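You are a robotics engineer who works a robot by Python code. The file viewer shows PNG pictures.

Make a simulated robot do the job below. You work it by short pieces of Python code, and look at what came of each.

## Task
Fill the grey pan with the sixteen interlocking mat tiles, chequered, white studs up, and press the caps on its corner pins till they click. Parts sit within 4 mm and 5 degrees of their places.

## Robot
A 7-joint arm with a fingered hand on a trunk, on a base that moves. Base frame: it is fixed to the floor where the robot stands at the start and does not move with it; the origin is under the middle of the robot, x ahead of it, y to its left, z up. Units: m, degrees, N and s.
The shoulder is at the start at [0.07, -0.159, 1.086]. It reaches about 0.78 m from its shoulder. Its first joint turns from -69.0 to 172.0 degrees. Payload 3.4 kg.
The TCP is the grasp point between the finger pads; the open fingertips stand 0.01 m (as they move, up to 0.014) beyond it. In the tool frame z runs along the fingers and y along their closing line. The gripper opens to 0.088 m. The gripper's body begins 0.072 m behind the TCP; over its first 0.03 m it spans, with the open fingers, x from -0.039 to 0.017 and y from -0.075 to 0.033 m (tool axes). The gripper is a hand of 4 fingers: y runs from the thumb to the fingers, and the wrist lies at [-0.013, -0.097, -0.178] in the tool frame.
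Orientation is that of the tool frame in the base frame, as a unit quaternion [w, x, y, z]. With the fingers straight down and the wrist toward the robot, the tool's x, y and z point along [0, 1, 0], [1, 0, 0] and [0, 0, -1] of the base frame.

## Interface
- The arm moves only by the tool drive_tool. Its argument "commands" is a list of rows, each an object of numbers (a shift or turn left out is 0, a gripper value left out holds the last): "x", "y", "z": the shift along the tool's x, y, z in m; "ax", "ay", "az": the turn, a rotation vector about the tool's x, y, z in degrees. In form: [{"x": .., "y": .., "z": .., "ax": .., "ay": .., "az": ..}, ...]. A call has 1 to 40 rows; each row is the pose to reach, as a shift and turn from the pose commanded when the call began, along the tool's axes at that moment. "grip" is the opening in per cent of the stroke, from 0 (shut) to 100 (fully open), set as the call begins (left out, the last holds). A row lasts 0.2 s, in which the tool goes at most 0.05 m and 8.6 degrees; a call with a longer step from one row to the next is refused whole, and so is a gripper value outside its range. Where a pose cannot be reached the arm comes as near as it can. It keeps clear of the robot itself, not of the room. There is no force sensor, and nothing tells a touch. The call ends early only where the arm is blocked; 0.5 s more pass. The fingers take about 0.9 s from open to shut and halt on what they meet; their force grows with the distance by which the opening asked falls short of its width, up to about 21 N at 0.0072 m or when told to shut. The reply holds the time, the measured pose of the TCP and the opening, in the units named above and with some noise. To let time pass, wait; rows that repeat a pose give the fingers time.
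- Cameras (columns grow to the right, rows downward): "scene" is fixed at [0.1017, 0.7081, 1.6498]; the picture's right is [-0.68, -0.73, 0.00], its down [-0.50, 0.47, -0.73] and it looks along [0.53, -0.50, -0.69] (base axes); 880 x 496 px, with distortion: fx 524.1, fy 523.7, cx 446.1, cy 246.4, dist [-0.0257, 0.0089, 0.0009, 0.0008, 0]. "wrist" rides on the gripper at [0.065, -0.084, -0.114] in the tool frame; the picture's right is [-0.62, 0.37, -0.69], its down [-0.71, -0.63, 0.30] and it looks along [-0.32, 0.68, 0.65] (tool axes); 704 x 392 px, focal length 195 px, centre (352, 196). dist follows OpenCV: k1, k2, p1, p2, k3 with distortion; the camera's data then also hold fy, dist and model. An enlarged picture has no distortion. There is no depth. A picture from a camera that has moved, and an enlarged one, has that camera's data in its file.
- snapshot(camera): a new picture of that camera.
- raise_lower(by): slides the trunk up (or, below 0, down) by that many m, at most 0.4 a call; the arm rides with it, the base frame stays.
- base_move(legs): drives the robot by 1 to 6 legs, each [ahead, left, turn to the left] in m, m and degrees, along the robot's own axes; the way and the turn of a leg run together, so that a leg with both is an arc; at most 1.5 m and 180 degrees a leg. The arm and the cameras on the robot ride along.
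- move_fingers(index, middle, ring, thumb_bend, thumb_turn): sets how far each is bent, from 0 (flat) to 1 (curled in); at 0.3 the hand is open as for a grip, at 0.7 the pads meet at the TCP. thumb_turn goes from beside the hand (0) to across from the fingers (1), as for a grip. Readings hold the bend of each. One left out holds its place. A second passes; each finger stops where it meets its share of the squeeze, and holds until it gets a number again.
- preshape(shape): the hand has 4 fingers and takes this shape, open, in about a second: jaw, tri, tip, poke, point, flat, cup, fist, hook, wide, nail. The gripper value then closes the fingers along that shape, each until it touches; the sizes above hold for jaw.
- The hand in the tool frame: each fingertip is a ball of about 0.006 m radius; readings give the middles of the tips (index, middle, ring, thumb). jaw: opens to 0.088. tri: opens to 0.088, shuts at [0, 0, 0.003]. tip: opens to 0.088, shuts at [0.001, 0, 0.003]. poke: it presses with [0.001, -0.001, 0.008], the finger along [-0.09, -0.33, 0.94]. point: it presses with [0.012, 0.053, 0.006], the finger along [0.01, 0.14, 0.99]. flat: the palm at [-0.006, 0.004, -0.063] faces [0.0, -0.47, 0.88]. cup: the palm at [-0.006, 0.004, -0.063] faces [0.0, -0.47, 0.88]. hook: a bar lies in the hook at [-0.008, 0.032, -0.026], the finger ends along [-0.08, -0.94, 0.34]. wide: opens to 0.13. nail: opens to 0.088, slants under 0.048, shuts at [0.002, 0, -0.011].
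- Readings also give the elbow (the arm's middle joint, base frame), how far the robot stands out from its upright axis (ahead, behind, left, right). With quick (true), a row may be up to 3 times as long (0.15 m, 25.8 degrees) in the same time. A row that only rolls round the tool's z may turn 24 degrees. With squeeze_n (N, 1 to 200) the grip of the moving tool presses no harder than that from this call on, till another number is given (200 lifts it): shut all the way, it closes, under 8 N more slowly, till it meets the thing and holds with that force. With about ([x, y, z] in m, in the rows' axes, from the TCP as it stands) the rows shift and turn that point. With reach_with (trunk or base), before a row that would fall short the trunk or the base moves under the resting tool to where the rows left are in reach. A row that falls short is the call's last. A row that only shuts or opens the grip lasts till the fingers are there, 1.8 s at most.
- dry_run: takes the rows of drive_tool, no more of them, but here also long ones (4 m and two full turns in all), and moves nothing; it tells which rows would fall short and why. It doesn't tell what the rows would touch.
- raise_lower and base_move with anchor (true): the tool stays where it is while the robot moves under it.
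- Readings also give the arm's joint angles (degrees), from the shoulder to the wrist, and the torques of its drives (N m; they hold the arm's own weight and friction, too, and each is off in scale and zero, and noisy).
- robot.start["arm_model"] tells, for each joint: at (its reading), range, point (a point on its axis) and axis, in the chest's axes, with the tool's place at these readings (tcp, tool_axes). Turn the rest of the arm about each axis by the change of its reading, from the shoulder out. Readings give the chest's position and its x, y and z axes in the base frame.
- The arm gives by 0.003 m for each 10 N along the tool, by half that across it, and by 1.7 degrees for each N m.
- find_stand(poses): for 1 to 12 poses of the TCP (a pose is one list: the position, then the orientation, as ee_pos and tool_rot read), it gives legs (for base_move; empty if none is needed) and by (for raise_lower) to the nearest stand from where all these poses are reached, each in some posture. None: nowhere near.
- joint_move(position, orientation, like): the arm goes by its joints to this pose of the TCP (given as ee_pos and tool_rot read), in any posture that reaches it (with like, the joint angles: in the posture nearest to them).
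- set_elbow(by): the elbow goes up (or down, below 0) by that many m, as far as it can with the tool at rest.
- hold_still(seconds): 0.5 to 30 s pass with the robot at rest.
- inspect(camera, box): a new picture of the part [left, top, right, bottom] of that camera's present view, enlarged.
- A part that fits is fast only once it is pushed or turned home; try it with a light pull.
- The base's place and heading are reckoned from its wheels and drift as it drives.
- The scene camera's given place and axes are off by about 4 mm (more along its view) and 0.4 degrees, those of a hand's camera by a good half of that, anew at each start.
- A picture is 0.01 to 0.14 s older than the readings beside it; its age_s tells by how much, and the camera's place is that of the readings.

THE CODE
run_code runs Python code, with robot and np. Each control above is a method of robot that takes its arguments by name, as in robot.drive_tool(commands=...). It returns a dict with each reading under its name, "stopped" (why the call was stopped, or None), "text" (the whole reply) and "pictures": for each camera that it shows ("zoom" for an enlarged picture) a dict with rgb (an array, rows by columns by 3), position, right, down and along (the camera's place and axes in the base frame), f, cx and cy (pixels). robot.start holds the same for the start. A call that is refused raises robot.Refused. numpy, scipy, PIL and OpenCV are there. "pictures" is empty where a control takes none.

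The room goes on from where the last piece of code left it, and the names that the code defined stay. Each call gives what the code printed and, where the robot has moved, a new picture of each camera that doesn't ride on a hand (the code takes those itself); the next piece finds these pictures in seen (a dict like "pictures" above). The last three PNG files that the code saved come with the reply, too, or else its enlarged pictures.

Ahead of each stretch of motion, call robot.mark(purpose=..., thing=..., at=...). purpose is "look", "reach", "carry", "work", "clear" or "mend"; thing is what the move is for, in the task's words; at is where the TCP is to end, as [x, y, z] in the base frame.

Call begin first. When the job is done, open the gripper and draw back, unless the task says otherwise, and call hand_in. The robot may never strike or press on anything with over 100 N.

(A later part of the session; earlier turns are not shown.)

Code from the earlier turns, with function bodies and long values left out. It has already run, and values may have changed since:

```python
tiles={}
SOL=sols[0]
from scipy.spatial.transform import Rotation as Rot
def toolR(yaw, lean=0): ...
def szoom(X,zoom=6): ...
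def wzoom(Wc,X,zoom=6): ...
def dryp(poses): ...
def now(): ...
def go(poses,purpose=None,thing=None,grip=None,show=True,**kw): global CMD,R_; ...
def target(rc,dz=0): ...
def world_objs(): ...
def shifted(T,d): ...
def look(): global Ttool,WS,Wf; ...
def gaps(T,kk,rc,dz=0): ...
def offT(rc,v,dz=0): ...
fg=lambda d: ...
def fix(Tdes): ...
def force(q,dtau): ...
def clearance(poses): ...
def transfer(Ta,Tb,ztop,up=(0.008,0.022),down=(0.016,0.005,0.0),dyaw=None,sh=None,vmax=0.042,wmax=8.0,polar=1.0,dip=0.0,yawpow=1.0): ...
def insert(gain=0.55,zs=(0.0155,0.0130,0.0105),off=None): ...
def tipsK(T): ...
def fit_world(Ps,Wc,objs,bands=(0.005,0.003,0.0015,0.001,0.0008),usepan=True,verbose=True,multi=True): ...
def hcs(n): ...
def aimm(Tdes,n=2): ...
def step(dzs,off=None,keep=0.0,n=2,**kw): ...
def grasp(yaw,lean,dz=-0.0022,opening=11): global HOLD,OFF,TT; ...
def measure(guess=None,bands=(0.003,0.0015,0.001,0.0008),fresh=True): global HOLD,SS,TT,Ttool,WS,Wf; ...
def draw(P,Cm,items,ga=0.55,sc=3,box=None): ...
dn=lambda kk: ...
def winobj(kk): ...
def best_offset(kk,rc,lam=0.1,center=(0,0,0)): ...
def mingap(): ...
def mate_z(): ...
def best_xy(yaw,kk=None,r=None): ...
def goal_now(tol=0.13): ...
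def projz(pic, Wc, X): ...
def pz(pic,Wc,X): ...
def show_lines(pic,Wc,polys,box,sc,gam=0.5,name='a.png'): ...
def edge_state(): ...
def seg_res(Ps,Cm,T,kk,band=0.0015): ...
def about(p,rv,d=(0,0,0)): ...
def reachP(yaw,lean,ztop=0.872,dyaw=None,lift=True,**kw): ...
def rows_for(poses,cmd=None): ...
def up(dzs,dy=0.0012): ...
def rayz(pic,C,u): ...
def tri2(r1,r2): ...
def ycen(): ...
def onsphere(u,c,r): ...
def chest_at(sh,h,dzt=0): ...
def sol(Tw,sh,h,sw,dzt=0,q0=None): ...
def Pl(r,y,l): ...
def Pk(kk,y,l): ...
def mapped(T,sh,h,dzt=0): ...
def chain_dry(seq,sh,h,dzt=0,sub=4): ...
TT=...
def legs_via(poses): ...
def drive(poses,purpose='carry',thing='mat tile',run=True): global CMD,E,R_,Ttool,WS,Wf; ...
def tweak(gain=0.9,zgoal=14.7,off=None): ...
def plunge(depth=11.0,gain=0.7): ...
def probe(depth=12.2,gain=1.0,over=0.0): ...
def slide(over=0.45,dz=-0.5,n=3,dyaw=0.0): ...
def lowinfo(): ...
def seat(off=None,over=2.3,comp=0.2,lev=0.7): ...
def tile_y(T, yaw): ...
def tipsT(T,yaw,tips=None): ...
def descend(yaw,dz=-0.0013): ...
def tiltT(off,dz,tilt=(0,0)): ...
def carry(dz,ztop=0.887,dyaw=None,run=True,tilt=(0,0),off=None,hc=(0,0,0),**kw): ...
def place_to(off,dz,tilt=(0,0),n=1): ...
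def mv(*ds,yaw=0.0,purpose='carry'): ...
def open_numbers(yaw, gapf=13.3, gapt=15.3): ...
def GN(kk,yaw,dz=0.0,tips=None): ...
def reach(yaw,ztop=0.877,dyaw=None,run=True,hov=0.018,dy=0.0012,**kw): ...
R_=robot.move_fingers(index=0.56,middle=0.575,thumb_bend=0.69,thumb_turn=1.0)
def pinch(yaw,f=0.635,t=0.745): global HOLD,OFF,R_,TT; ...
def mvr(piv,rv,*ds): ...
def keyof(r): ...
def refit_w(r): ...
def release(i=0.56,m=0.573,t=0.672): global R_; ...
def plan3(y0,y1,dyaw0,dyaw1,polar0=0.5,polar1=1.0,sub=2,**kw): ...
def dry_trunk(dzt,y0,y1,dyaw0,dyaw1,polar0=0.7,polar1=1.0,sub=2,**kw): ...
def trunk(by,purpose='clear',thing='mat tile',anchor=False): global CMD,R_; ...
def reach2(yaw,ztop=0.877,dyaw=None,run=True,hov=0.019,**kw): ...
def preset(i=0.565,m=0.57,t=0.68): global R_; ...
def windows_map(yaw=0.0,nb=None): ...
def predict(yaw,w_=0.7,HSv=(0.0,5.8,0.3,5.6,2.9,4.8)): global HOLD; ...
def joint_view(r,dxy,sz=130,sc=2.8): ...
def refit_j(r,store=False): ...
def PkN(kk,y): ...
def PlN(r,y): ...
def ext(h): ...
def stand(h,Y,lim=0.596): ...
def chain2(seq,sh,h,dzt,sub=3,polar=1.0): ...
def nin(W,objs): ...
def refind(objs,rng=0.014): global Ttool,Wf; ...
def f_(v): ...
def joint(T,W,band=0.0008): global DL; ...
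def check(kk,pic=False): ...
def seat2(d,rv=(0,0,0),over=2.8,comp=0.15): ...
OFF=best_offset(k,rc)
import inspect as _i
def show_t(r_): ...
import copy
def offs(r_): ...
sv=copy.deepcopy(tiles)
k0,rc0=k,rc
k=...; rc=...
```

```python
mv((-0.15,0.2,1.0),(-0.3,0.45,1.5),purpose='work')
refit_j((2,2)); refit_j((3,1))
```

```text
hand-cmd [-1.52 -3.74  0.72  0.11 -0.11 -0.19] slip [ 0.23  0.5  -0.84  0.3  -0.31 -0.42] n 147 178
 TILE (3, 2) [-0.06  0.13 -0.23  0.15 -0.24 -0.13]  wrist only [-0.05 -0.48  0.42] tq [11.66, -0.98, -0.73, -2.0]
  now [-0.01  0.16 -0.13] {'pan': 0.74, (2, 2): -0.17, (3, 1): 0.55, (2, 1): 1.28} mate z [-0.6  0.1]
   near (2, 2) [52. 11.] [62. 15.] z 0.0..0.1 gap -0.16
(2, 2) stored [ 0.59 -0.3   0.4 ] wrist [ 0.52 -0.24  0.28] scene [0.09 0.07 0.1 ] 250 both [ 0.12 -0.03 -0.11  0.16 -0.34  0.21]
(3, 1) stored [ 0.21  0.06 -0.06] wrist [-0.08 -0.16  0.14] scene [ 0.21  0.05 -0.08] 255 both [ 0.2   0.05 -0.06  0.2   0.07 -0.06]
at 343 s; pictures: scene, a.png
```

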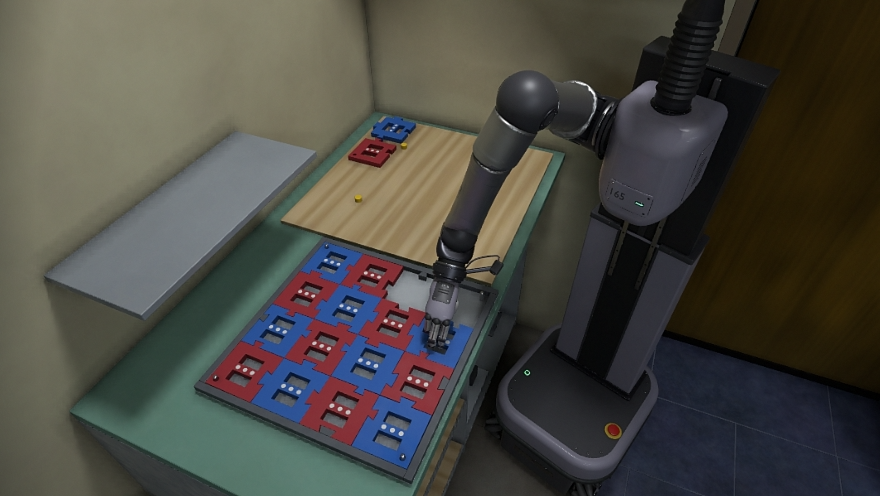

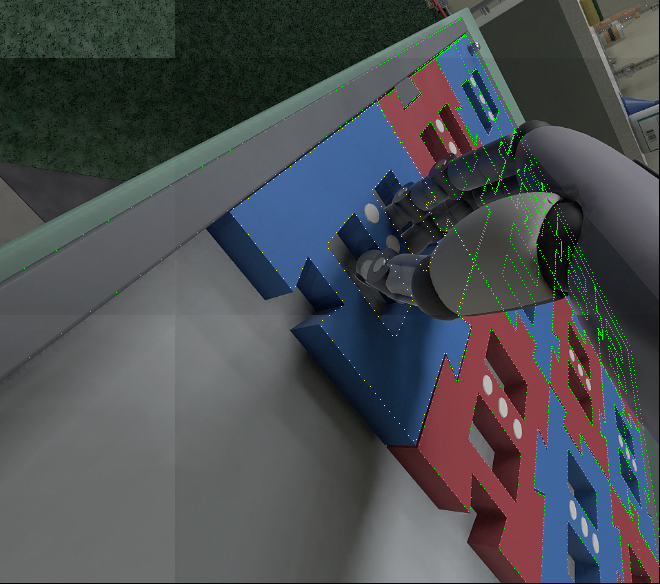

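```python
release(0.57,0.585,0.675)
def setoff(r_,v): tiles[keyof(r_)]['T']=offT(r_,np.array(v,float))
setoff((2,2),(0.09,0.07,0.1))
print(offs((2,2)),offs((3,2)))
prc=rc; rc=(2,3); k=SOL[rc][0]
print(k,np.round(tiles[k]['T'][:3,3],4))
plan3(0,90,-90,90,polar0=0.5,polar1=1.0)
```

```text
released [0.56, 0.58, 0.96, 0.67, 1.0] [[4.7, 22.0, 3.2], [-9.0, 21.4, 2.3], [0.7, -13.5, 4.0]]
(array([0.09, 0.07, 0.  ]), np.float64(0.1)) (array([-0.06,  0.13, -0.23]), np.float64(-0.13))
(0, 3) [ 1.057  -0.6011  0.846 ]
(0, 90) 25 23 25 clear 0.058 0.058 every row is in reach
at 344 s; pictures: scene
```

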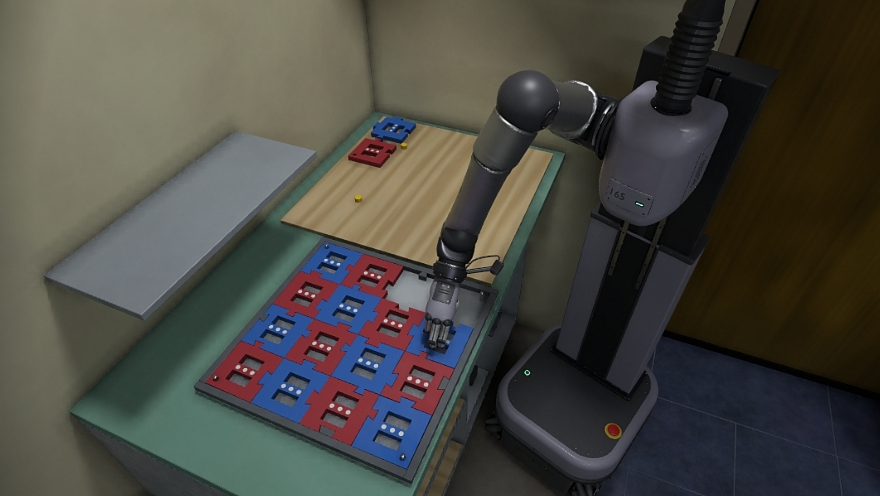

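```python
reach(0,dyaw=-90,polar=0.5,dy=0.0,hov=0.024)
preset(); look()
print(R_['bend'], np.round(R_['joints'] if 'joints' in R_ else 0,1))
```

```text
26 every row is in reach 0.058
t 350.5 ee-cmd [-0.  -0.9  1.3] [-0.36  0.02 -0.37] w 0.0182 q [132.0, 76.7, -89.4, 63.6, -66.5, 47.0, 80.9]
placed (2, 2) R [ 0.2  -0.08  0.18] n 252 med 0.07 dl -0.07
placed (3, 2) B [-0.08 -0.68  0.43] n 244 med 0.08 dl -0.11
placed (3, 1) R [ 0.11  0.03 -0.16] n 255 med 0.07 dl 0.15
 cam n 416 inl 394 med 0.14
 hand-cmd [-0.25  0.03  2.18 -0.26  0.06 -0.21] table [ 0.31 -0.39 -2.14] read-cmd [-2.11 -0.17  0.31 -0.27  0.   -0.34]
tips [[5.7, 15.8, -19.9], [-7.9, 16.0, -21.6], [1.1, -17.4, -14.8]] [0.56, 0.58, 0.96, 0.68, 1.0] elbow [0.8755, -0.0489, 1.1584]
preset [0.56, 0.56, 0.96, 0.69, 1.0] [[4.7, 22.0, 3.2], [-8.4, 20.3, 3.0], [0.6, -9.4, 2.7]]
 cam n 420 inl 401 med 0.16
 hand-cmd [-0.26  0.23  2.24 -0.25  0.07 -0.2 ] table [ 0.52 -0.39 -2.17] read-cmd [-2.18 -0.12  0.43 -0.25 -0.01 -0.34]
[0.56, 0.56, 0.96, 0.69, 1.0] 0
at 351 s; pictures: scene, a.png
```

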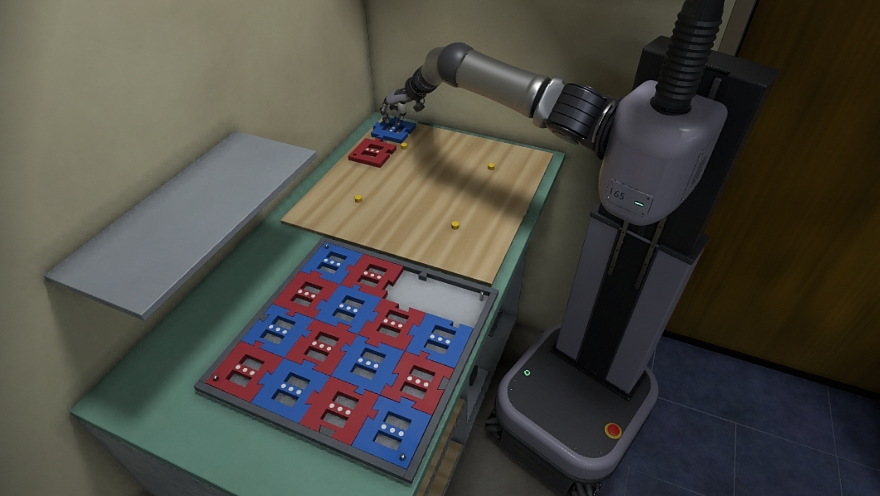

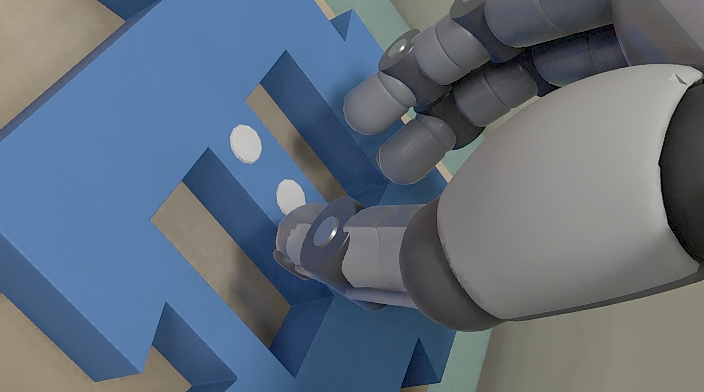

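```python
tp=descend(0,dz=-0.0018)
```

```text
cam n 369 inl 343 med 0.18
 hand-cmd [ 1.01  1.21  0.73 -0.22 -0.25  0.14] table [ 1.23  1.04 -0.66] read-cmd [-1.14 -0.08  0.37 -0.13 -0.2  -0.08]
tile moved [-0.  -0.   0.   0.   0.  -0.1]
touch [-0.3 -2.5 -2.9] tips [[7.3, 16.3, 2.4], [-5.8, 15.3, 1.4], [0.8, -14.6, 4.2]] [0.56, 0.56, 0.96, 0.66, 1.0]
at 353 s; pictures: scene, 2689_zoom.png, 2690_zoom.png, 2691_zoom.png
```

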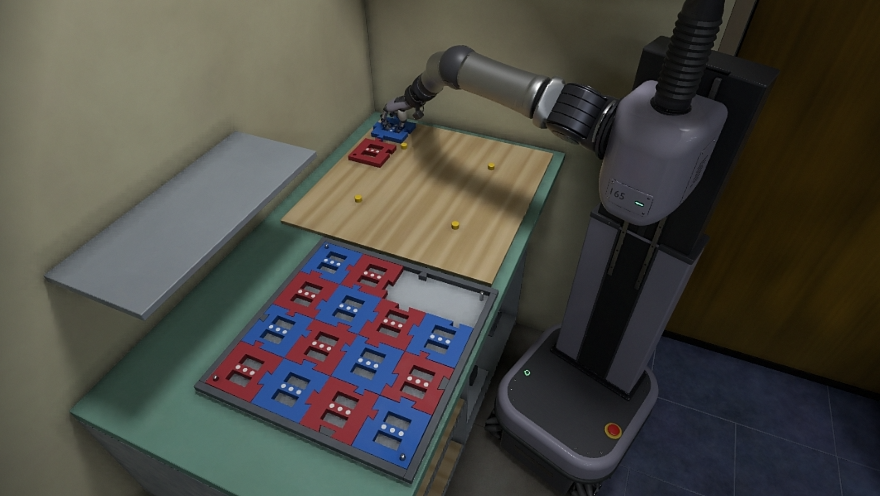

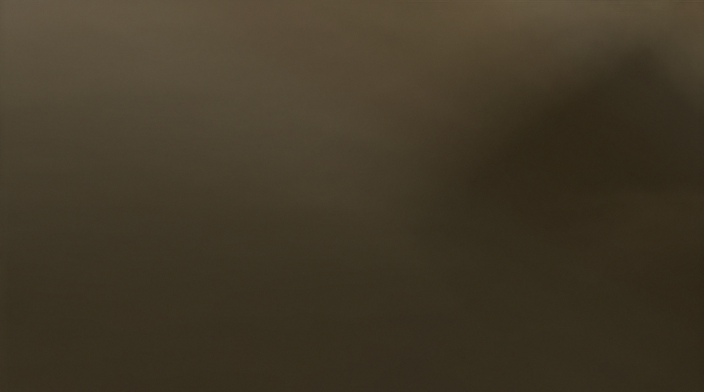

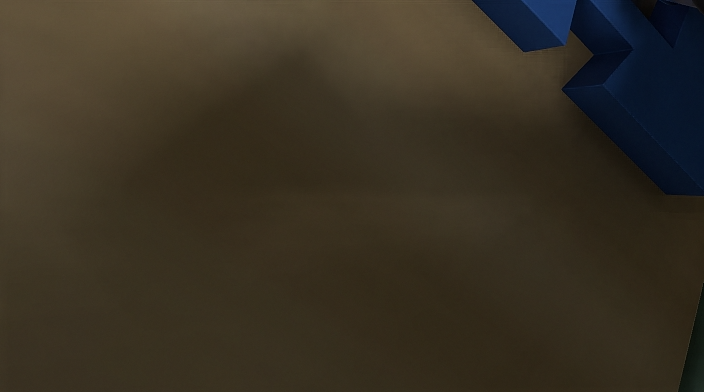

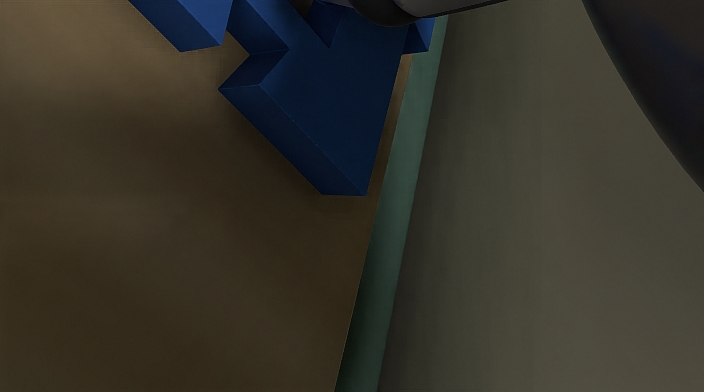

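```python
pinch(0)
for r_ in [(1,3),(2,2),(3,2)]: print(r_,offs(r_))
print(OFF)
windows_map(0.0)
predict(0)
```

```text
cam n 193 inl 168 med 0.17
 hand-cmd [ 1.45  2.39 -0.04 -0.29 -0.27  0.1 ] table [2.29 1.61 0.21] read-cmd [ 0.21  0.99 -0.12 -0.31 -0.2  -0.11]
held [-1.7  6.7  0.1  7.   4.1  3.9] tips [[7.7, 10.8, 3.2], [-7.3, 10.8, 2.4], [1.4, -13.0, 4.9]] moved [ 2.1  0.7  0.2 -0.  -0.  -0.4] [0.58, 0.59, 0.96, 0.72, 1.0] 0.0095
aim [-0.18  0.16 -0.05] {'pan': 0.44, (2, 2): 0.27, (1, 2): 1.26, (1, 3): 0.2, (3, 2): 0.34}
(1, 3) (array([-0.66,  0.67,  0.  ]), np.float64(-0.08))
(2, 2) (array([ 0.2 , -0.08,  0.  ]), np.float64(0.18))
(3, 2) (array([-0.08, -0.68,  0.  ]), np.float64(0.43))
[-0.1772  0.1561 -0.051 ]
cols Y 1.75 .. -1.25 ['pan', (2, 2), (1, 3)]
 1.50 ............. | ............. | .............
 1.25 ............. | ............. | .............
 1.00 ............. | ......++..... | .............
 0.75 ........+++.. | ......+++++.. | .............
 0.50 .....++++++.. | ......+###+++ | .............
 0.25 ..++++###++.. | ......+####++ | .............
 0.00 +++######++.. | ......+#++++. | .............
-0.25 ..++++###++.. | ......+++.... | .+++++++.....
-0.50 .....++++++.. | ............. | ..+###+......
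-0.75 ........+++.. | ............. | ..+###+......
-1.00 ............. | ............. | ..++##+......
-1.25 ............. | ............. | ...+#+.......
-1.50 ............. | ............. | ...+#+.......
at 354 s; pictures: scene, a.png
```

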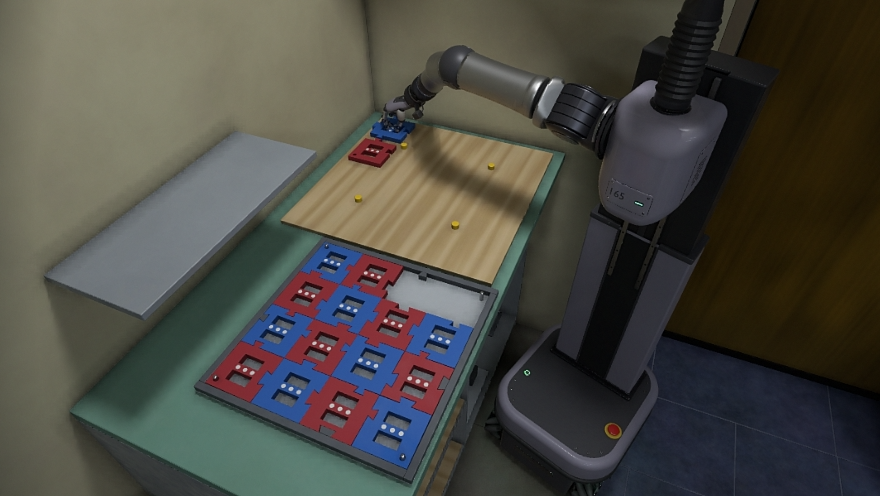

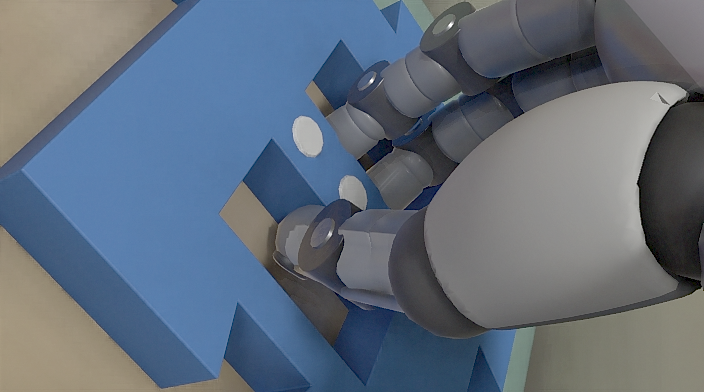

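```python
import dis,io
def src(f):
    out=[]
    for ins in dis.get_instructions(f):
        if ins.opname in('RESUME','PUSH_NULL','PRECALL','CACHE','POP_TOP','COPY','NOP'): continue
        if ins.starts_line: out.append('\n')
        o_=ins.opname
        if o_.startswith('LOAD'): out.append(str(ins.argrepr).replace('NULL + ','').replace('NULL|self + ','.').replace(' + NULL|self','').replace(' + NULL',''))
        elif o_.startswith('STORE'): out.append('->'+str(ins.argrepr))
        elif o_=='BINARY_OP': out.append(ins.argrepr)
        elif o_.startswith('CALL'): out.append('call%s'%ins.arg)
        else: out.append(o_.lower()+(':'+str(ins.argrepr) if ins.argrepr else ''))
    print(f.__name__,' '.join(out))
for f_ in [carry,place_to,mv,seat2,go,transfer,toolR,fix,look,reach,descend,pinch,preset,release,trunk,drive,clearance,szoom,wzoom,pz,rayz,tri2,force]: src(f_)
```

```text
ing', 'at') call3 
 robot move_fingers f, f t 1.0 ('index', 'middle', 'thumb_bend', 'thumb_turn') call4 ->R_ 
 True tiles k binary_subscr 'held' -> look call0 fit_obj WS Wf build_tuple build_list T tiles k binary_subscr (0.005, 0.003, 0.0015, 0.001) False ('bands', 'verbose') call5 ->TT inv Ttool call1 TT @ ->HOLD 
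 print 'held' T2V inv Ttool call1 tile_y TT yaw call2 @ call1 MM * round 1 call1 'tips' tipsT TT yaw call2 'moved' T2V inv T call1 TT @ call1 MM * round 1 call1 R_ 'bend' binary_subscr R_ 'grip_width' binary_subscr call8 
 best_offset k rc call2 ->OFF print 'aim' OFF round 2 call1 fg gaps offT rc OFF call2 k rc call3 call1 call3 
 Image fromarray g wzoom Wf TT None 3 build_slice 3 build_tuple binary_subscr 4 call3 'rgb' binary_subscr 0.5 call2 call1 save 'a.png' call1 return_const:None 
 swap 
 swap ->v reraise
preset 
 robot mark 'reach' 'mat tile' CMD None 3 build_slice 3 build_tuple binary_subscr get_iter v swap build_list swap get_iter for_iter:to L2 ->v float v call1 list_append jump_backward:to L1 end_for swap ->v ('purpose', 'thing', 'at') call3 
 robot move_fingers i, m t 1.0 ('index', 'middle', 'thumb_bend', 'thumb_turn') call4 ->R_ print 'preset' R_ 'bend' binary_subscr np array R_ 'fingertips' binary_subscr call1 build_list (0, 1, 3) list_extend binary_subscr 1000.0 * round 1 call1 tolist call0 call3 return_const:None 
 swap 
 swap ->v reraise
release 
 robot mark 'clear' 'mat tile' CMD None 3 build_slice 3 build_tuple binary_subscr get_iter v swap build_list swap get_iter for_iter:to L2 ->v float v call1 list_append jump_backward:to L1 end_for swap ->v ('purpose', 'thing', 'at') call3 
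 robot move_fingers i, m t 1.0 ('index', 'middle', 'thumb_bend', 'thumb_turn') call4 ->R_ print 'released' R_ 'bend' binary_subscr np array R_ 'fingertips' binary_subscr call1 build_list (0, 1, 3) list_extend binary_subscr 1000.0 * round 1 call1 tolist call0 call3 
 tiles k binary_subscr get 'held' call1 to_bool pop_jump_if_false:to L3 TT copy call0 tiles k binary_subscr 'T' -> rc tiles k binary_subscr 'rc' -> False tiles k binary_subscr 'held' -> return_const:None return_const:None 
 swap 
 swap ->v reraise
trunk 
 R_ 'trunk travel left (down, up)' binary_subscr ->z0 robot mark purpose, thing CMD None 3 build_slice 3 build_tuple binary_subscr 0 0 anchor to_bool pop_jump_if_false:to L1 0 jump_forward:to L2 by build_list + get_iter v swap build_list swap get_iter for_iter:to L4 ->v float v call1 list_append jump_backward:to L3 end_for swap ->v ('purpose', 'thing', 'at') call3 
 anchor to_bool pop_jump_if_false:to L5 robot raise_lower by True ('by', 'anchor') call2 jump_forward:to L6 robot raise_lower by ('by',) call1 ->R_ 
 anchor to_bool pop_jump_if_true:to L7 shifted CMD 0 0 by build_list call2 ->CMD 
 print 'trunk' z0 R_ 'trunk travel left (down, up)' binary_subscr R_ 'stopped' binary_subscr R_ 't' binary_subscr 'ee-cmd' T2V inv CMD call1 eeT R_ call1 @ call1 MM * round 1 call1 R_ 'bend' binary_subscr np array R_ 'fingertips' binary_subscr call1 build_list (0, 1, 3) list_extend binary_subscr 1000.0 * round 1 call1 tolist call0 call9 return_const:None 
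 swap 
 swap ->v reraise
drive 
 legs_via poses call1 unpack_sequence ->legs, tr print np round legs 3 call2 tolist call0 tr call2 
 run to_bool pop_jump_if_true:to L1 return_const:None 
 baseodo R_ call1 ->B0 inv B0 call1 CMD @ ->Cr 
 robot mark purpose, thing inv E call1 poses -1 binary_subscr @ Cr @ None 3 build_slice 3 build_tuple binary_subscr get_iter v swap build_list swap get_iter for_iter:to L3 ->v float v call1 list_append jump_backward:to L2 end_for swap ->v ('purpose', 'thing', 'at') call3 
 robot base_move legs ('legs',) call1 ->R_ print R_ 'stopped' binary_subscr R_ 't' binary_subscr R_ 'robot x, y, heading' binary_subscr call3 
 baseodo R_ call1 Cr @ ->CMD print 'ee-cmd' T2V inv CMD call1 eeT R_ call1 @ call1 MM * round 1 call1 call2 
 wrist_set 2.9 (0, 0, 480, 392) call2 ->WS 
 fit_world WS E camT WS 0 binary_subscr call1 @ inv XN call1 @ XT @ tiles values call0 get_iter t swap build_list swap get_iter for_iter:to L6 ->t, t get 'held' call1 to_bool pop_jump_if_false:to L5 jump_backward:to L4 t list_append jump_backward:to L4 end_for swap ->t (0.014, 0.009, 0.005, 0.003, 0.0015, 0.001) ('bands',) call4 ->Wf Wf inv XT call1 @ ->Ttool 
 print 'true-cmd' Ttool None 3 build_slice 3 build_tuple binary_subscr now call0 None 3 build_slice 3 build_tuple binary_subscr - 1000.0 * round 1 call1 T2V inv now call0 call1 Ttool @ call1 MM * round 2 call1 call3 
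 g mosaic WS call1 0.7 call2 ->im 
 world_objs call0 get_iter for_iter:to L8 ->t overlay im inv Wf call1 t 'T' binary_subscr @ t 'p' binary_subscr call3 jump_backward:to L7 end_for 
 overlay im inv Wf call1 TP @ pan_edges ap inv TP call1 Wf None 3 build_slice 3 build_tuple binary_subscr call2 PD call2 0 binary_subscr call3 Image fromarray im None None build_slice None 960 build_slice build_tuple binary_subscr call1 save 'a.png' call1 return_const:None 
 swap 
 swap ->v reraise 
 swap 
 swap ->t reraise
clearance 
 9 ->m 
 poses get_iter for_iter:to L4 ->T 
 WR 0.034 build_tuple build_list (-0.013, -0.062, -0.13) list_extend 0.04 build_tuple build_list (0.072, -0.09, -0.122) list_extend 0.026 build_tuple build_list (-0.01, 0.0, -0.08) list_extend 0.033 build_tuple build_tuple get_iter for_iter:to L3 unpack_sequence ->c, r 
 ap T, c call2 ->p np array build_list (0.977, -0.129, 1.055) list_extend call1 ->lo np array build_list (1.2, 0.34, 1.07) list_extend call1 ->hi 
 min m np linalg norm p np clip p, lo hi call3 - call1 r - p 1 binary_subscr 0.708 + r - 1.18 p 0 binary_subscr - r - call4 ->m jump_backward:to L2 
 end_for jump_backward:to L1 
 end_for 
 m return_value
szoom 
 ap inv SC call1 X call2 ->pc, pc None 2 binary_slice pc 2 binary_subscr / ->xn, xn xn @ ->r2, xn 1 0.0257 r2 * - 0.0089 r2 * r2 * + * ->xn 
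 446.1 524.1 xn 0 binary_subscr * + ->u 246.4 523.7 xn 1 binary_subscr * + ->v 880 zoom / ->w 496 zoom / ->h 
 float np clip u, w 2 / - 0 880 w - call3 call1 ->l float np clip v, h 2 / - 0 496 h - call3 call1 ->t_ 
 robot inspect 'scene' l, t_ l, w + t_, h + build_list ('camera', 'box') call2 'pictures' binary_subscr 'zoom' binary_subscr return_value
wzoom 
 ap inv Wc call1 X call2 ->pc, pc None 2 binary_slice pc 2 binary_subscr / 194.6 * 352 196 build_list + unpack_sequence ->u, v 704 zoom / ->w 392 zoom / ->h 
 float np clip u, w 2 / - 0 704 w - call3 call1 ->l float np clip v, h 2 / - 0 392 h - call3 call1 ->t_ 
 robot inspect 'wrist' l, t_ l, w + t_, h + build_list ('camera', 'box') call2 'pictures' binary_subscr 'zoom' binary_subscr return_value
pz 
 ap inv Wc call1 X call2 ->pc, pc None None build_slice None 2 build_slice build_tuple binary_subscr pc None None build_slice 2 None build_slice build_tuple binary_subscr / pic 'f' binary_subscr * pic 'cx' binary_subscr pic 'cy' binary_subscr build_list + return_value
rayz C None 3 build_slice None 3 build_slice build_tuple binary_subscr u 0 binary_subscr pic 'cx' binary_subscr - pic 'f' binary_subscr / u 1 binary_subscr pic 'cy' binary_subscr - pic 'f' binary_subscr / 1 build_list @ ->d, C None 3 build_slice 3 build_tuple binary_subscr d np linalg norm d call1 / build_tuple return_value
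tri2 
 r1, r2 swap unpack_sequence ->a, u unpack_sequence ->b, v np linalg lstsq np c_ u, v unary_negative build_tuple binary_subscr b, a - None ('rcond',) call3 0 binary_subscr ->t, a t 0 binary_subscr u * + b, t 1 binary_subscr v * + ->q, p p, q + 2 / np linalg norm p, q - call1 build_tuple return_value
force 
 FK q True call2 unpack_sequence ->T, pts ->axs np cross axs, T None 3 build_slice 3 build_tuple binary_subscr pts - call2 ->J np array build_list (1, 1, 1, 1.5, 4, 4, 4.0) list_extend call1 ->w 
 np linalg lstsq J, w None None build_slice None build_tuple binary_subscr * np array dtau call1 unary_negative w * None ('rcond',) call3 0 binary_subscr ->F, T None 3 build_slice None 3 build_slice build_tuple binary_subscr T F @ round 1 call1 J, F @ dtau + round 2 call1 build_tuple return_value
at 354 s; pictures: none, as the robot has not moved
```

```python
for f_ in [carry,place_to,mv,seat2,go,transfer,toolR,fix,now]: src(f_)
```

```text
o L5 
 d startswith 'every' call1 to_bool pop_jump_if_true:to L3  raise_varargs go P 'carry' 'mat tile' call3 to_bool pop_jump_if_true:to L4  raise_varargs 
 measure call0 print 'hold' HOLD None 3 build_slice 3 build_tuple binary_subscr 1000.0 * round 1 call1 'now' cur_off call0 round 2 call1 fg gaps TT k rc HT unary_negative call4 call1 np round mate_z call0 1 call2 'elbow' R_ 'elbow' binary_subscr call8 
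 P return_value
place_to 
 aimm tiltT off, dz tilt call3 n call2 ->Tf now call0 ->T0 T2V inv T0 call1 Tf @ call1 ->v max 1 int np ceil np degrees np linalg norm v 3 None binary_slice call1 call1 3.5 / call1 call1 call2 ->m 
 np arange 1 m 1 + call2 m / get_iter s_ swap build_list swap get_iter for_iter:to L2 ->s_ shifted T0 V2T v, s_ * call1 @ build_list (0, 0, 0.001) list_extend call2 list_append jump_backward:to L1 end_for swap ->s_ Tf build_list + ->P 
 go P 'carry' 'mat tile' False ('show',) call4 measure call0 print '  now' cur_off call0 round 2 call1 fg gaps TT k rc HT unary_negative call4 call1 'mate z' np round mate_z call0 1 call2 call5 return_const:None 
 swap 
 swap ->s_ reraise
mv 
 len ds call1 ->n go enumerate ds call1 get_iter i d swap build_list swap get_iter for_iter:to L4 unpack_sequence ->i, d about TT None 3 build_slice 3 build_tuple binary_subscr 0 0 yaw, n 3 compare_op:bool(<) pop_jump_if_false:to L2 1 jump_forward:to L3 min 1 i 1 + n 1 - / call2 * build_list d call3 now call0 @ list_append jump_backward:to L1 end_for swap ->d ->i purpose 'mat tile' False ('show',) call4 measure call0 print '  now' cur_off call0 round 2 call1 fg gaps TT k rc HT unary_negative call4 call1 'mate z' np round mate_z call0 1 call2 call5 lowinfo call0 return_const:None 
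 swap 
 swap ->d ->i reraise
seat2 
 err TT rc call2 2 binary_subscr ->z ap TT 0 0 HT unary_negative 0.8 * build_list call2 ->pb TT None 2 build_slice 3 build_tuple binary_subscr shoulder call0 - ->u, u np linalg norm u call1 /= ->u np array rv float call2 ->rv np array d float call2 ->d 
 ((0.2, 0.25, 0.7), (0.6, 0.6, 1), (1, 0.9, 1)) get_iter a b c swap build_list swap get_iter for_iter:to L2 unpack_sequence ->a, b ->c about pb, rv a * d 0 binary_subscr c * d 1 binary_subscr c * z unary_negative b * build_list call3 now call0 @ list_append jump_backward:to L1 end_for swap ->c ->b ->a about pb, rv np r_ d None 2 binary_slice u, over * comp * + z unary_negative over - build_tuple binary_subscr call3 now call0 @ build_list + ->P 
 go P 'carry' 'mat tile' False ('show',) call4 measure call0 print ' seated' cur_off call0 round 2 call1 fg gaps TT k rc HT unary_negative call4 call1 'z' np round mate_z call0 1 call2 R_ 'bend' binary_subscr call6 return_const:None 
 swap 
 swap ->c ->b ->a reraise
go 
 purpose to_bool pop_jump_if_false:to L3 robot mark purpose, thing inv E call1 poses -1 binary_subscr @ None 3 build_slice 3 build_tuple binary_subscr get_iter v swap build_list swap get_iter for_iter:to L2 ->v float v call1 list_append jump_backward:to L1 end_for swap ->v ('purpose', 'thing', 'at') call3 
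 clearance poses call1 0.004 compare_op:bool(>) pop_jump_if_true:to L4  clearance poses call1 call0 raise_varargs 
 range 0 len poses call1 40 call3 get_iter for_iter:to L13 ->i 
 poses, i i 40 + binary_slice ->ch 
 grip pop_jump_if_none:to L6 grip, kw 'grip' -> 
 robot drive_tool () 'commands' rows_for ch call1 build_map kw dict_merge call1 ->R_ inv E call1 ch -1 binary_subscr @ ->CMD 
 R_ 'text' binary_subscr split '\n' call1 get_iter l swap build_list swap get_iter for_iter:to L9 ->l, l split ':' call1 0 binary_subscr R_ contains_op pop_jump_if_true:to L8 jump_backward:to L7 l list_append jump_backward:to L7 end_for ->extra ->l 
 R_ 'stopped' binary_subscr to_bool pop_jump_if_true:to L10 extra to_bool pop_jump_if_false:to L11 print 'STOP' R_ 'stopped' binary_subscr extra call3 
 R_ 'stopped' binary_subscr to_bool pop_jump_if_true:to L12 jump_backward:to L5 eeT R_ call1 ->CMD return_const:False 
 end_for 
 show to_bool pop_jump_if_false:to L14 
 T2V inv CMD call1 eeT R_ call1 @ call1 ->d print 't' R_ 't' binary_subscr 'ee-cmd' d None 3 binary_slice 1000 * round 1 call1 np degrees d 3 None binary_slice call1 round 2 call1 'w' R_ 'grip_width' binary_subscr 'q' R_ 'joint angles' binary_subscr call9 
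 return_const:True 
 swap 
 swap ->v reraise 
 swap 
 swap ->l reraise
transfer 
 make_cell:ztop make_cell:dyaw make_cell:sh make_cell:polar make_cell:dip make_cell:yawpow make_cell:aa make_cell:ab make_cell:ea make_cell:eb make_cell:la make_cell:lb make_cell:ra make_cell:rb make_cell:wa make_cell:wb make_cell:ya make_cell:za make_cell:zb 
 sh pop_jump_if_not_none:to L1 shoulder call0 jump_forward:to L2 np asarray sh call1 ->sh 
 yawlean Ta call1 unpack_sequence ->ya ->la yawlean Tb call1 unpack_sequence ->yb ->lb 
 dyaw pop_jump_if_not_none:to L3 yb ya - ->dyaw jump_forward:to L4 
 dyaw yb ya - dyaw - 180 + 360 % 180 - + ->dyaw 
 T2V T_ toolR ya la call2 T Ta None 3 build_slice None 3 build_slice build_tuple binary_subscr @ call1 call1 3 None binary_slice ->ea T2V T_ toolR yb lb call2 T Tb None 3 build_slice None 3 build_slice build_tuple binary_subscr @ call1 call1 3 None binary_slice ->eb 
 ap Ta WR call2 ->wa ap Tb WR call2 ->wb wa wb build_tuple get_iter w swap build_list swap get_iter for_iter:to L6 ->w np hypot w None 2 binary_slice sh - call0 list_append jump_backward:to L5 end_for swap ->w unpack_sequence ->ra ->rb wa wb build_tuple get_iter w swap build_list swap get_iter for_iter:to L8 ->w np arctan2 w 1 binary_subscr sh 1 binary_subscr - w 0 binary_subscr sh 0 binary_subscr - call2 list_append jump_backward:to L7 end_for swap ->w unpack_sequence ->aa ->ab 
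 Ta (2, 3) binary_subscr len up call1 to_bool pop_jump_if_false:to L9 up -1 binary_subscr jump_forward:to L10 0 + ->za Tb (2, 3) binary_subscr down 0 binary_subscr + ->zb 
 aa ab dip dyaw ea eb la lb polar ra rb sh wa wb ya yawpow za zb ztop build_tuple <code object at at 0x5635c684fec0, file "code53", line 17> make_function set_function_attribute:closure ->at 
 np linspace 0 1 201 call3 ->S_, S_ get_iter s swap build_list swap get_iter for_iter:to L12 ->s at s call1 list_append jump_backward:to L11 end_for ->Q ->s 
 np r_ 0 np cumsum zip Q None -1 binary_slice Q 1 None binary_slice call2 get_iter a b swap build_list swap get_iter for_iter:to L14 unpack_sequence ->a ->b max np linalg norm b None 3 build_slice 3 build_tuple binary_subscr a None 3 build_slice 3 build_tuple binary_subscr - call1 vmax / np degrees np linalg norm T2V inv a call1 b @ call1 3 None binary_slice call1 call1 wmax / call2 list_append jump_backward:to L13 end_for swap ->b ->a call1 build_tuple binary_subscr ->c 
 max 2 int np ceil c -1 binary_subscr 1.5 + call1 call1 call2 ->n np ones n call1 ->wts 
 n 5 compare_op:bool(>=) pop_jump_if_false:to L15 0.45 wts 0 -1 build_list -> 0.8 wts 1 -2 build_list -> 
 np cumsum wts call1 wts sum call0 / c -1 binary_subscr * ->cs 
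 up get_iter u swap build_list swap get_iter for_iter:to L17 ->u T_ Ta None 3 build_slice None 3 build_slice build_tuple binary_subscr Ta None 3 build_slice 3 build_tuple binary_subscr 0 0 u build_list + call2 list_append jump_backward:to L16 end_for swap ->u cs get_iter v swap build_list swap get_iter for_iter:to L19 ->v at np interp v c S_ call3 call1 list_append jump_backward:to L18 end_for swap ->v + down 1 None binary_slice get_iter d swap build_list swap get_iter for_iter:to L21 ->d T_ Tb None 3 build_slice None 3 build_slice build_tuple binary_subscr Tb None 3 build_slice 3 build_tuple binary_subscr 0 0 d build_list + call2 list_append jump_backward:to L20 end_for swap ->d + return_value 
 swap 
 swap ->w reraise 
 swap 
 swap ->w reraise 
 swap 
 swap ->s reraise 
 swap 
 swap ->b ->a reraise 
 swap 
 swap ->u reraise 
 swap 
 swap ->v reraise 
 swap 
 swap ->d reraise
toolR 
 Rz np radians yaw call1 call1 R0 @ Rot from_rotvec 0 np radians lean call1 unary_negative 0 build_list call1 as_matrix call0 @ return_value
fix now call0 inv Ttool call1 @ Tdes @ return_value
now E CMD @ return_value
at 354 s; pictures: none, as the robot has not moved
```

```python
for f_ in [look,reach,descend,measure,about,dryp,rows_for,world_objs,predict,check]: src(f_)
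```

```text
hand-cmd' T2V inv now call0 call1 Ttool @ call1 MM * round 2 call1 'table' Ttool None 3 build_slice 3 build_tuple binary_subscr now call0 None 3 build_slice 3 build_tuple binary_subscr - 1000.0 * round 2 call1 'read-cmd' T2V inv CMD call1 camT WS 0 binary_subscr call1 @ inv XN call1 @ call1 MM * round 2 call1 call6 
 LOG append dict CMD copy call0 E copy call0 camT WS 0 binary_subscr call1 Wf R_ items call0 get_iter a b swap build_map swap get_iter for_iter:to L6 unpack_sequence ->a, b a 'pictures' compare_op:bool(!=) pop_jump_if_true:to L5 jump_backward:to L4 a, b map_add jump_backward:to L4 end_for swap ->b ->a ('cmd', 'E', 'C', 'W', 'r') call5 call1 return_const:None 
 swap 
 swap ->t reraise 
 swap 
 swap ->b ->a reraise
reach 
 up 0.004 0.012 build_list dy call2 ->u, u transfer u -1 binary_subscr GN k yaw, hov FT0 call4 ztop build_tuple (0.008,) (0.005, 0.0015, 0) dyaw ('up', 'down', 'dyaw') build_const_key_map kw dict_merge call1 + ->P 
 dryp P call1 ->d print len P call1 d None 200 binary_slice round clearance P call1 3 call2 call3 
 run to_bool pop_jump_if_false:to L3 
 d startswith 'every' call1 to_bool pop_jump_if_true:to L1  raise_varargs go P 'reach' 'mat tile' call3 to_bool pop_jump_if_true:to L2  raise_varargs placed_near prc call1 look call0 print 'tips' tipsT tiles k binary_subscr 'T' binary_subscr yaw call2 R_ 'bend' binary_subscr 'elbow' R_ 'elbow' binary_subscr call5 
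 Image fromarray g wzoom Wf Ttool None 3 build_slice 3 build_tuple binary_subscr 4 call3 'rgb' binary_subscr 0.5 call2 call1 save 'a.png' call1 
 P return_value
descend 
 inv tiles k binary_subscr 'T' binary_subscr call1 Ttool @ (2, 3) binary_subscr ->h np array R_ 'joint torques' binary_subscr call1 ->tq0 
 go h 0.62 * h 0.2 * dz build_tuple get_iter z swap build_list swap get_iter for_iter:to L2 ->z fix GN k yaw, z call3 call1 list_append jump_backward:to L1 end_for swap ->z 'reach' 'mat tile' False ('show',) call4 force R_ 'joint angles' binary_subscr np array R_ 'joint torques' binary_subscr call1 tq0 - call2 0 binary_subscr ->F 
 look call0 fit_obj WS Wf build_tuple build_list tiles k binary_subscr 'T' binary_subscr tiles k binary_subscr (0, 1, 5) False ('dof', 'verbose') call5 ->T print 'tile moved' T2V inv tiles k binary_subscr 'T' binary_subscr call1 T @ call1 MM * round 1 call1 call2 T tiles k binary_subscr 'T' -> 
 tipsT T, yaw call2 ->tp print 'touch' F 'tips' tp R_ 'bend' binary_subscr call5 tp return_value 
 swap 
 swap ->z reraise
measure 
 fresh to_bool pop_jump_if_false:to L1 wrist_set 2.9 (0, 0, 480, 392) call2 ->WS 
 fit_world WS E camT WS 0 binary_subscr call1 @ inv XN call1 @ XT @ world_objs call0 (0.005,) tuple bands call1 + False ('bands', 'verbose') call5 ->Wf Wf inv XT call1 @ ->Ttool 
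 guess pop_jump_if_not_none:to L2 Ttool HOLD @ jump_forward:to L3 guess ->T0_ 
 fit_obj WS Wf build_tuple build_list T0_ tiles k binary_subscr (0.005,) tuple bands call1 + False ('bands', 'verbose') call5 ->T 
 score T WS Wf build_tuple build_list call2 95 compare_op:bool(<) pop_jump_if_false:to L4 search T0_ WS Wf build_tuple build_list (-18, -9, -3, 3, 9, 18) (-5, 5) ('yaws', 'pits') call4 ->T 
 err T rc call2 ->e1 szoom T None 3 build_slice 3 build_tuple binary_subscr 5 call2 build_list ->SS 
 joint T Wf call2 unpack_sequence ->T ->Wf ->n1, n2 Wf inv XT call1 @ ->Ttool T ->TT inv Ttool call1 T @ ->Hn 
 print ' hand-cmd' T2V inv now call0 call1 Ttool @ call1 MM * round 2 call1 'slip' T2V inv HOLD call1 Hn @ call1 MM * round 2 call1 'n' n1, n2 call7 Hn ->HOLD 
 print ' TILE' rc err T rc call2 ' wrist only' e1 None 3 binary_slice 'tq' R_ 'joint torques' binary_subscr None 4 binary_slice call7 
 fresh to_bool pop_jump_if_true:to L5 LOG pop call0 
 LOG append dict CMD copy call0 E copy call0 camT WS 0 binary_subscr call1 Wf R_ items call0 get_iter a b swap build_map swap get_iter for_iter:to L8 unpack_sequence ->a, b a 'pictures' compare_op:bool(!=) pop_jump_if_true:to L7 jump_backward:to L6 a, b map_add jump_backward:to L6 end_for swap ->b ->a ('cmd', 'E', 'C', 'W', 'r') call5 call1 
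 g mosaic WS call1 0.7 call2 ->im 
 world_objs call0 get_iter for_iter:to L10 ->t overlay im inv Wf call1 t 'T' binary_subscr @ t 'p' binary_subscr call3 jump_backward:to L9 end_for 
 overlay im inv Wf call1 T @ tiles k binary_subscr 'p' binary_subscr (255, 255, 0) ('col',) call4 overlay im inv Wf call1 TP @ pan_edges ap inv TP call1 Wf None 3 build_slice 3 build_tuple binary_subscr call2 PD call2 0 binary_subscr call3 
 Image fromarray im 200 None build_slice 300 960 build_slice build_tuple binary_subscr call1 save 'a.png' call1 
 T return_value 
 swap 
 swap ->b ->a reraise
about T_ np array p call1 np array d call1 0.001 * + ('p',) call1 T_ Rot from_rotvec np radians rv call1 call1 as_matrix call0 call1 @ T_ np array p call1 unary_negative ('p',) call1 @ return_value
dryp robot dry_run rows_for poses call1 ('commands',) call1 'text' binary_subscr split '\n' call1 0 binary_subscr return_value
rows_for 
 inv cmd pop_jump_if_not_none:to L1 CMD jump_forward:to L2 cmd call1 inv E call1 @ ->Ci, poses get_iter T swap build_list swap get_iter for_iter:to L4 ->T rowof Ci, T @ call1 list_append jump_backward:to L3 end_for ->rows ->T np zeros 3 call1 ->prev 
 rows get_iter for_iter:to L9 ->r 
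 np array r get 'ax' 0 call2 r get 'ay' 0 call2 r get 'az' 0 call2 build_list call1 ->v np linalg norm v call1 ->a 
 a 60 compare_op:bool(>) pop_jump_if_false:to L6 
 v, a 360 - * a / ->v2 
 np linalg norm v2, prev - call1 np linalg norm v, prev - call1 compare_op:bool(<) pop_jump_if_false:to L6 v2 ->v 
 v get_iter x swap build_list swap get_iter for_iter:to L8 ->x float x call1 list_append jump_backward:to L7 end_for swap ->x unpack_sequence r 'ax' -> r 'ay' -> r 'az' -> v ->prev jump_backward:to L5 
 end_for 
 rows return_value 
 swap 
 swap ->T reraise 
 swap 
 swap ->x reraise
world_objs tiles items call0 get_iter kk t swap build_list swap get_iter for_iter:to L4 unpack_sequence ->kk, t kk k compare_op:bool(!=) pop_jump_if_true:to L2 jump_backward:to L1 t get 'held' call1 to_bool pop_jump_if_false:to L3 jump_backward:to L1 t list_append jump_backward:to L1 end_for swap ->t ->kk return_value 
 swap 
 swap ->t ->kk reraise
predict 
 inv Ttool call1 tile_y TT yaw call2 @ ->Hy inv Hy call1 HOLD @ ->rel T2V Hy call1 1 w_ - * w_ np array HSv call1 * MM / + ->v V2T v call1 rel @ ->HOLD return_const:None
check 
 make_cell:T make_cell:m make_cell:mk make_cell:t 
 tiles kk binary_subscr ->t szoom t 'T' binary_subscr None 3 build_slice 3 build_tuple binary_subscr 6 call2 build_list ->S t 'T' binary_subscr copy call0 ->T 
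 'rc' t contains_op pop_jump_if_false:to L1 
 err T t 'rc' binary_subscr call2 ->e T_ Rz np radians e 5 binary_subscr call1 call1 target t 'rc' binary_subscr call1 None 3 build_slice None 3 build_slice build_tuple binary_subscr @ np r_ T None 2 build_slice 3 build_tuple binary_subscr ZF HT + build_tuple binary_subscr call2 ->T 
 fit_obj S SC build_tuple build_list T t (0.003, 0.0015, 0.001) (0, 1, 5) False ('bands', 'dof', 'verbose') call6 ->T 
 find_edges S inv SC call1 T @ t 'p' binary_subscr t 't' binary_subscr t 'col' binary_subscr 0.0006 call6 ->m 
 len m 0 binary_subscr call1 60 compare_op:bool(>) pop_jump_if_false:to L4 
 T build_tuple <code object <lambda> at 0x7fbb9f720e70, file "code216", line 21> make_function set_function_attribute:closure ->mk 
 least_squares m mk t build_tuple <code object <lambda> at 0x7fbb9f720fa0, file "code216", line 22> make_function set_function_attribute:closure np zeros 4 call1 'cauchy' 0.3 build_list (0.001, 0.001, 0.02, 1) list_extend ('loss', 'f_scale', 'x_scale') call5 ->s mk s x call1 ->T T t 'T' -> 
 print 'placed' t get 'rc' call1 t 'col' binary_subscr 'rc' t contains_op pop_jump_if_false:to L2 err T t 'rc' binary_subscr call2 build_list (0, 1, 5) list_extend binary_subscr jump_forward:to L3 '' 'n' len s fun call1 'med' np median np abs s fun call1 call1 round 2 call1 'dl' s x 3 binary_subscr round 2 call1 call10 
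 S 0 binary_subscr return_value
at 354 s; pictures: none, as the robot has not moved
```

```python
src(carry)
P=carry(0.0215,dyaw=90,polar=1.0,tilt=(0,2.3),off=np.array([-0.45,0.55,0.0]),run=False)
print(np.round([p[:3,3] for p in P][::3],3))
```

```text
carry 
 transfer now call0 shifted tiltT off pop_jump_if_not_none:to L1 OFF jump_forward:to L2 off dz, tilt call3 inv HOLD call1 @ np array hc call1 unary_negative 0.001 * call2 ztop build_tuple (0.009, 0.025) (0.008, 0.0025, 0) dyaw ('up', 'down', 'dyaw') build_const_key_map kw dict_merge call1 ->P dryp P call1 ->d print len P call1 d None 200 binary_slice round clearance P call1 3 call2 call3 
 run to_bool pop_jump_if_false:to L5 
 d startswith 'every' call1 to_bool pop_jump_if_true:to L3  raise_varargs go P 'carry' 'mat tile' call3 to_bool pop_jump_if_true:to L4  raise_varargs 
 measure call0 print 'hold' HOLD None 3 build_slice 3 build_tuple binary_subscr 1000.0 * round 1 call1 'now' cur_off call0 round 2 call1 fg gaps TT k rc HT unary_negative call4 call1 np round mate_z call0 1 call2 'elbow' R_ 'elbow' binary_subscr call8 
 P return_value
22 every row is in reach 0.058
[[ 1.05  -0.601  0.854]
 [ 1.056 -0.55   0.88 ]
 [ 1.05  -0.424  0.887]
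 [ 1.015 -0.304  0.887]
 [ 0.949 -0.197  0.887]
 [ 0.856 -0.113  0.886]
 [ 0.751 -0.065  0.873]
 [ 0.734 -0.06   0.859]]
at 354 s; pictures: scene
```

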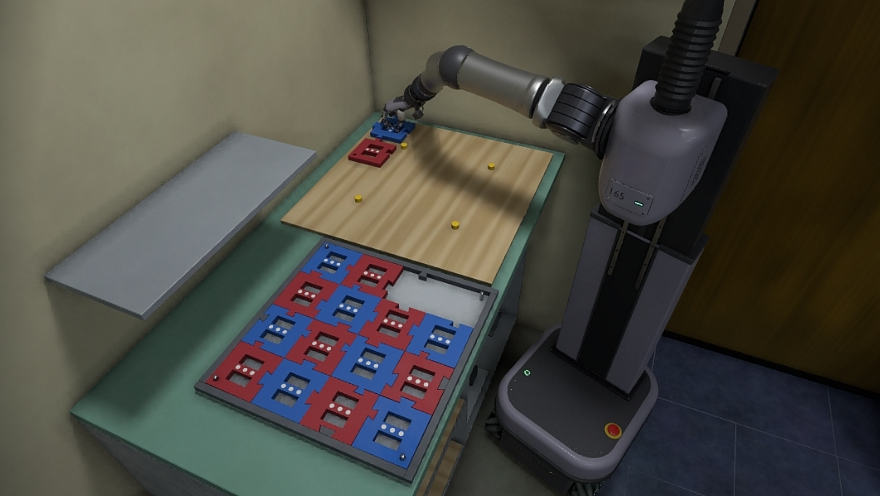

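```python
P=carry(0.0215,dyaw=90,polar=0.4,tilt=(0,2.3),off=np.array([-0.45,0.55,0.0]),hc=(1.0,-1.3,-1.0))
```

```text
22 every row is in reach 0.058
t 359.0 ee-cmd [ 1.  -4.2 -0.6] [-0.19 -0.21 -0.09] w 0.0094 q [128.9, 11.3, -33.2, 124.3, -63.5, 55.8, 19.2]
 hand-cmd [-1.05 -3.47  0.85 -0.07 -0.2   0.16] slip [-0.42 -1.37 -0.67  1.9  -2.94  0.46] n 153 184
 TILE (2, 3) [ 1.78 -1.84 20.59  3.04  4.02  0.23]  wrist only [ 1.85 -1.69 20.5 ] tq [10.26, -3.17, -1.78, -1.89]
hold [-1.8  5.5  0.9] now [ 1.02 -1.27  0.23] {'pan': -0.49, (2, 2): -0.02, (1, 2): 1.92, (1, 3): -0.93, (3, 2): 2.27} [14.5 26.7] elbow [0.6531, 0.1312, 1.2878]
at 359 s; pictures: scene, a.png
```

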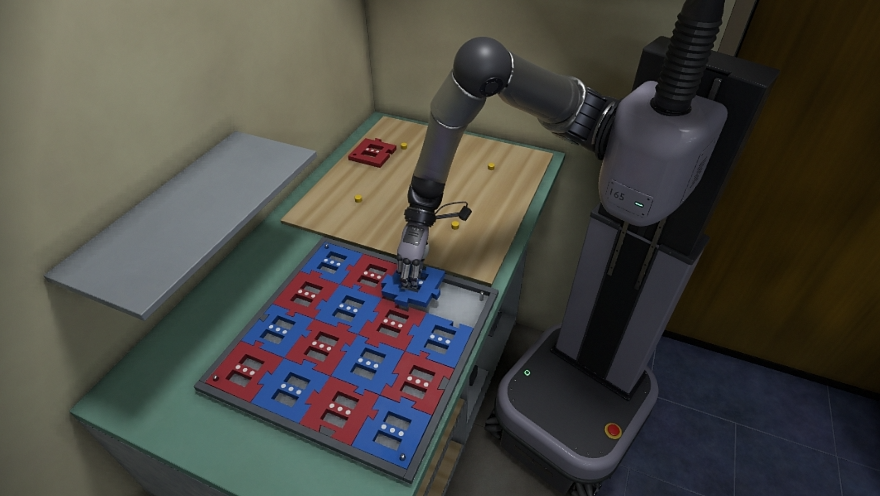

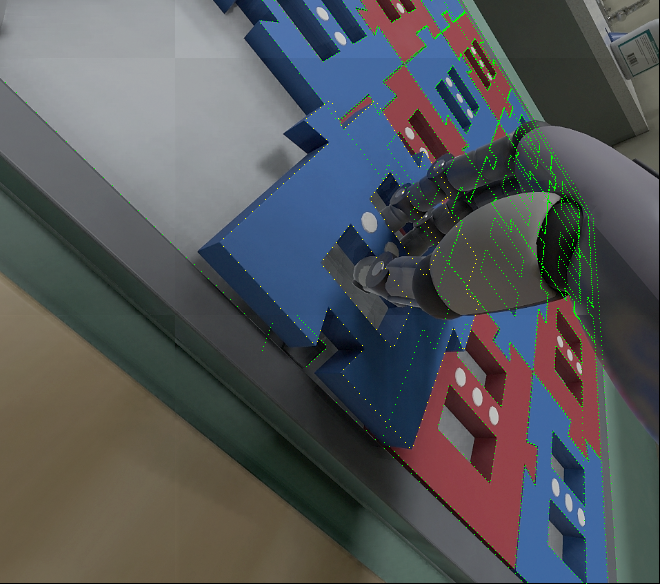

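```python
place_to(np.array([-0.45,0.55,0.0]),0.017,(0,2.4))
```

```text
hand-cmd [-1.23 -2.28  0.01 -0.06  0.04  0.07] slip [-0.01  0.01  0.01  0.03 -0.02 -0.  ] n 158 183
 TILE (2, 3) [ 0.15  1.69 17.89 -0.02  2.66  0.1 ]  wrist only [ 0.24  1.84 17.81] tq [9.73, -3.01, -2.01, -2.02]
  now [-0.35  1.69  0.1 ] {'pan': -0.22, (2, 2): -1.11, (1, 2): 1.36, (1, 3): -0.33, (3, 2): -0.09} mate z [15.  20.2]
at 360 s; pictures: scene, a.png
```

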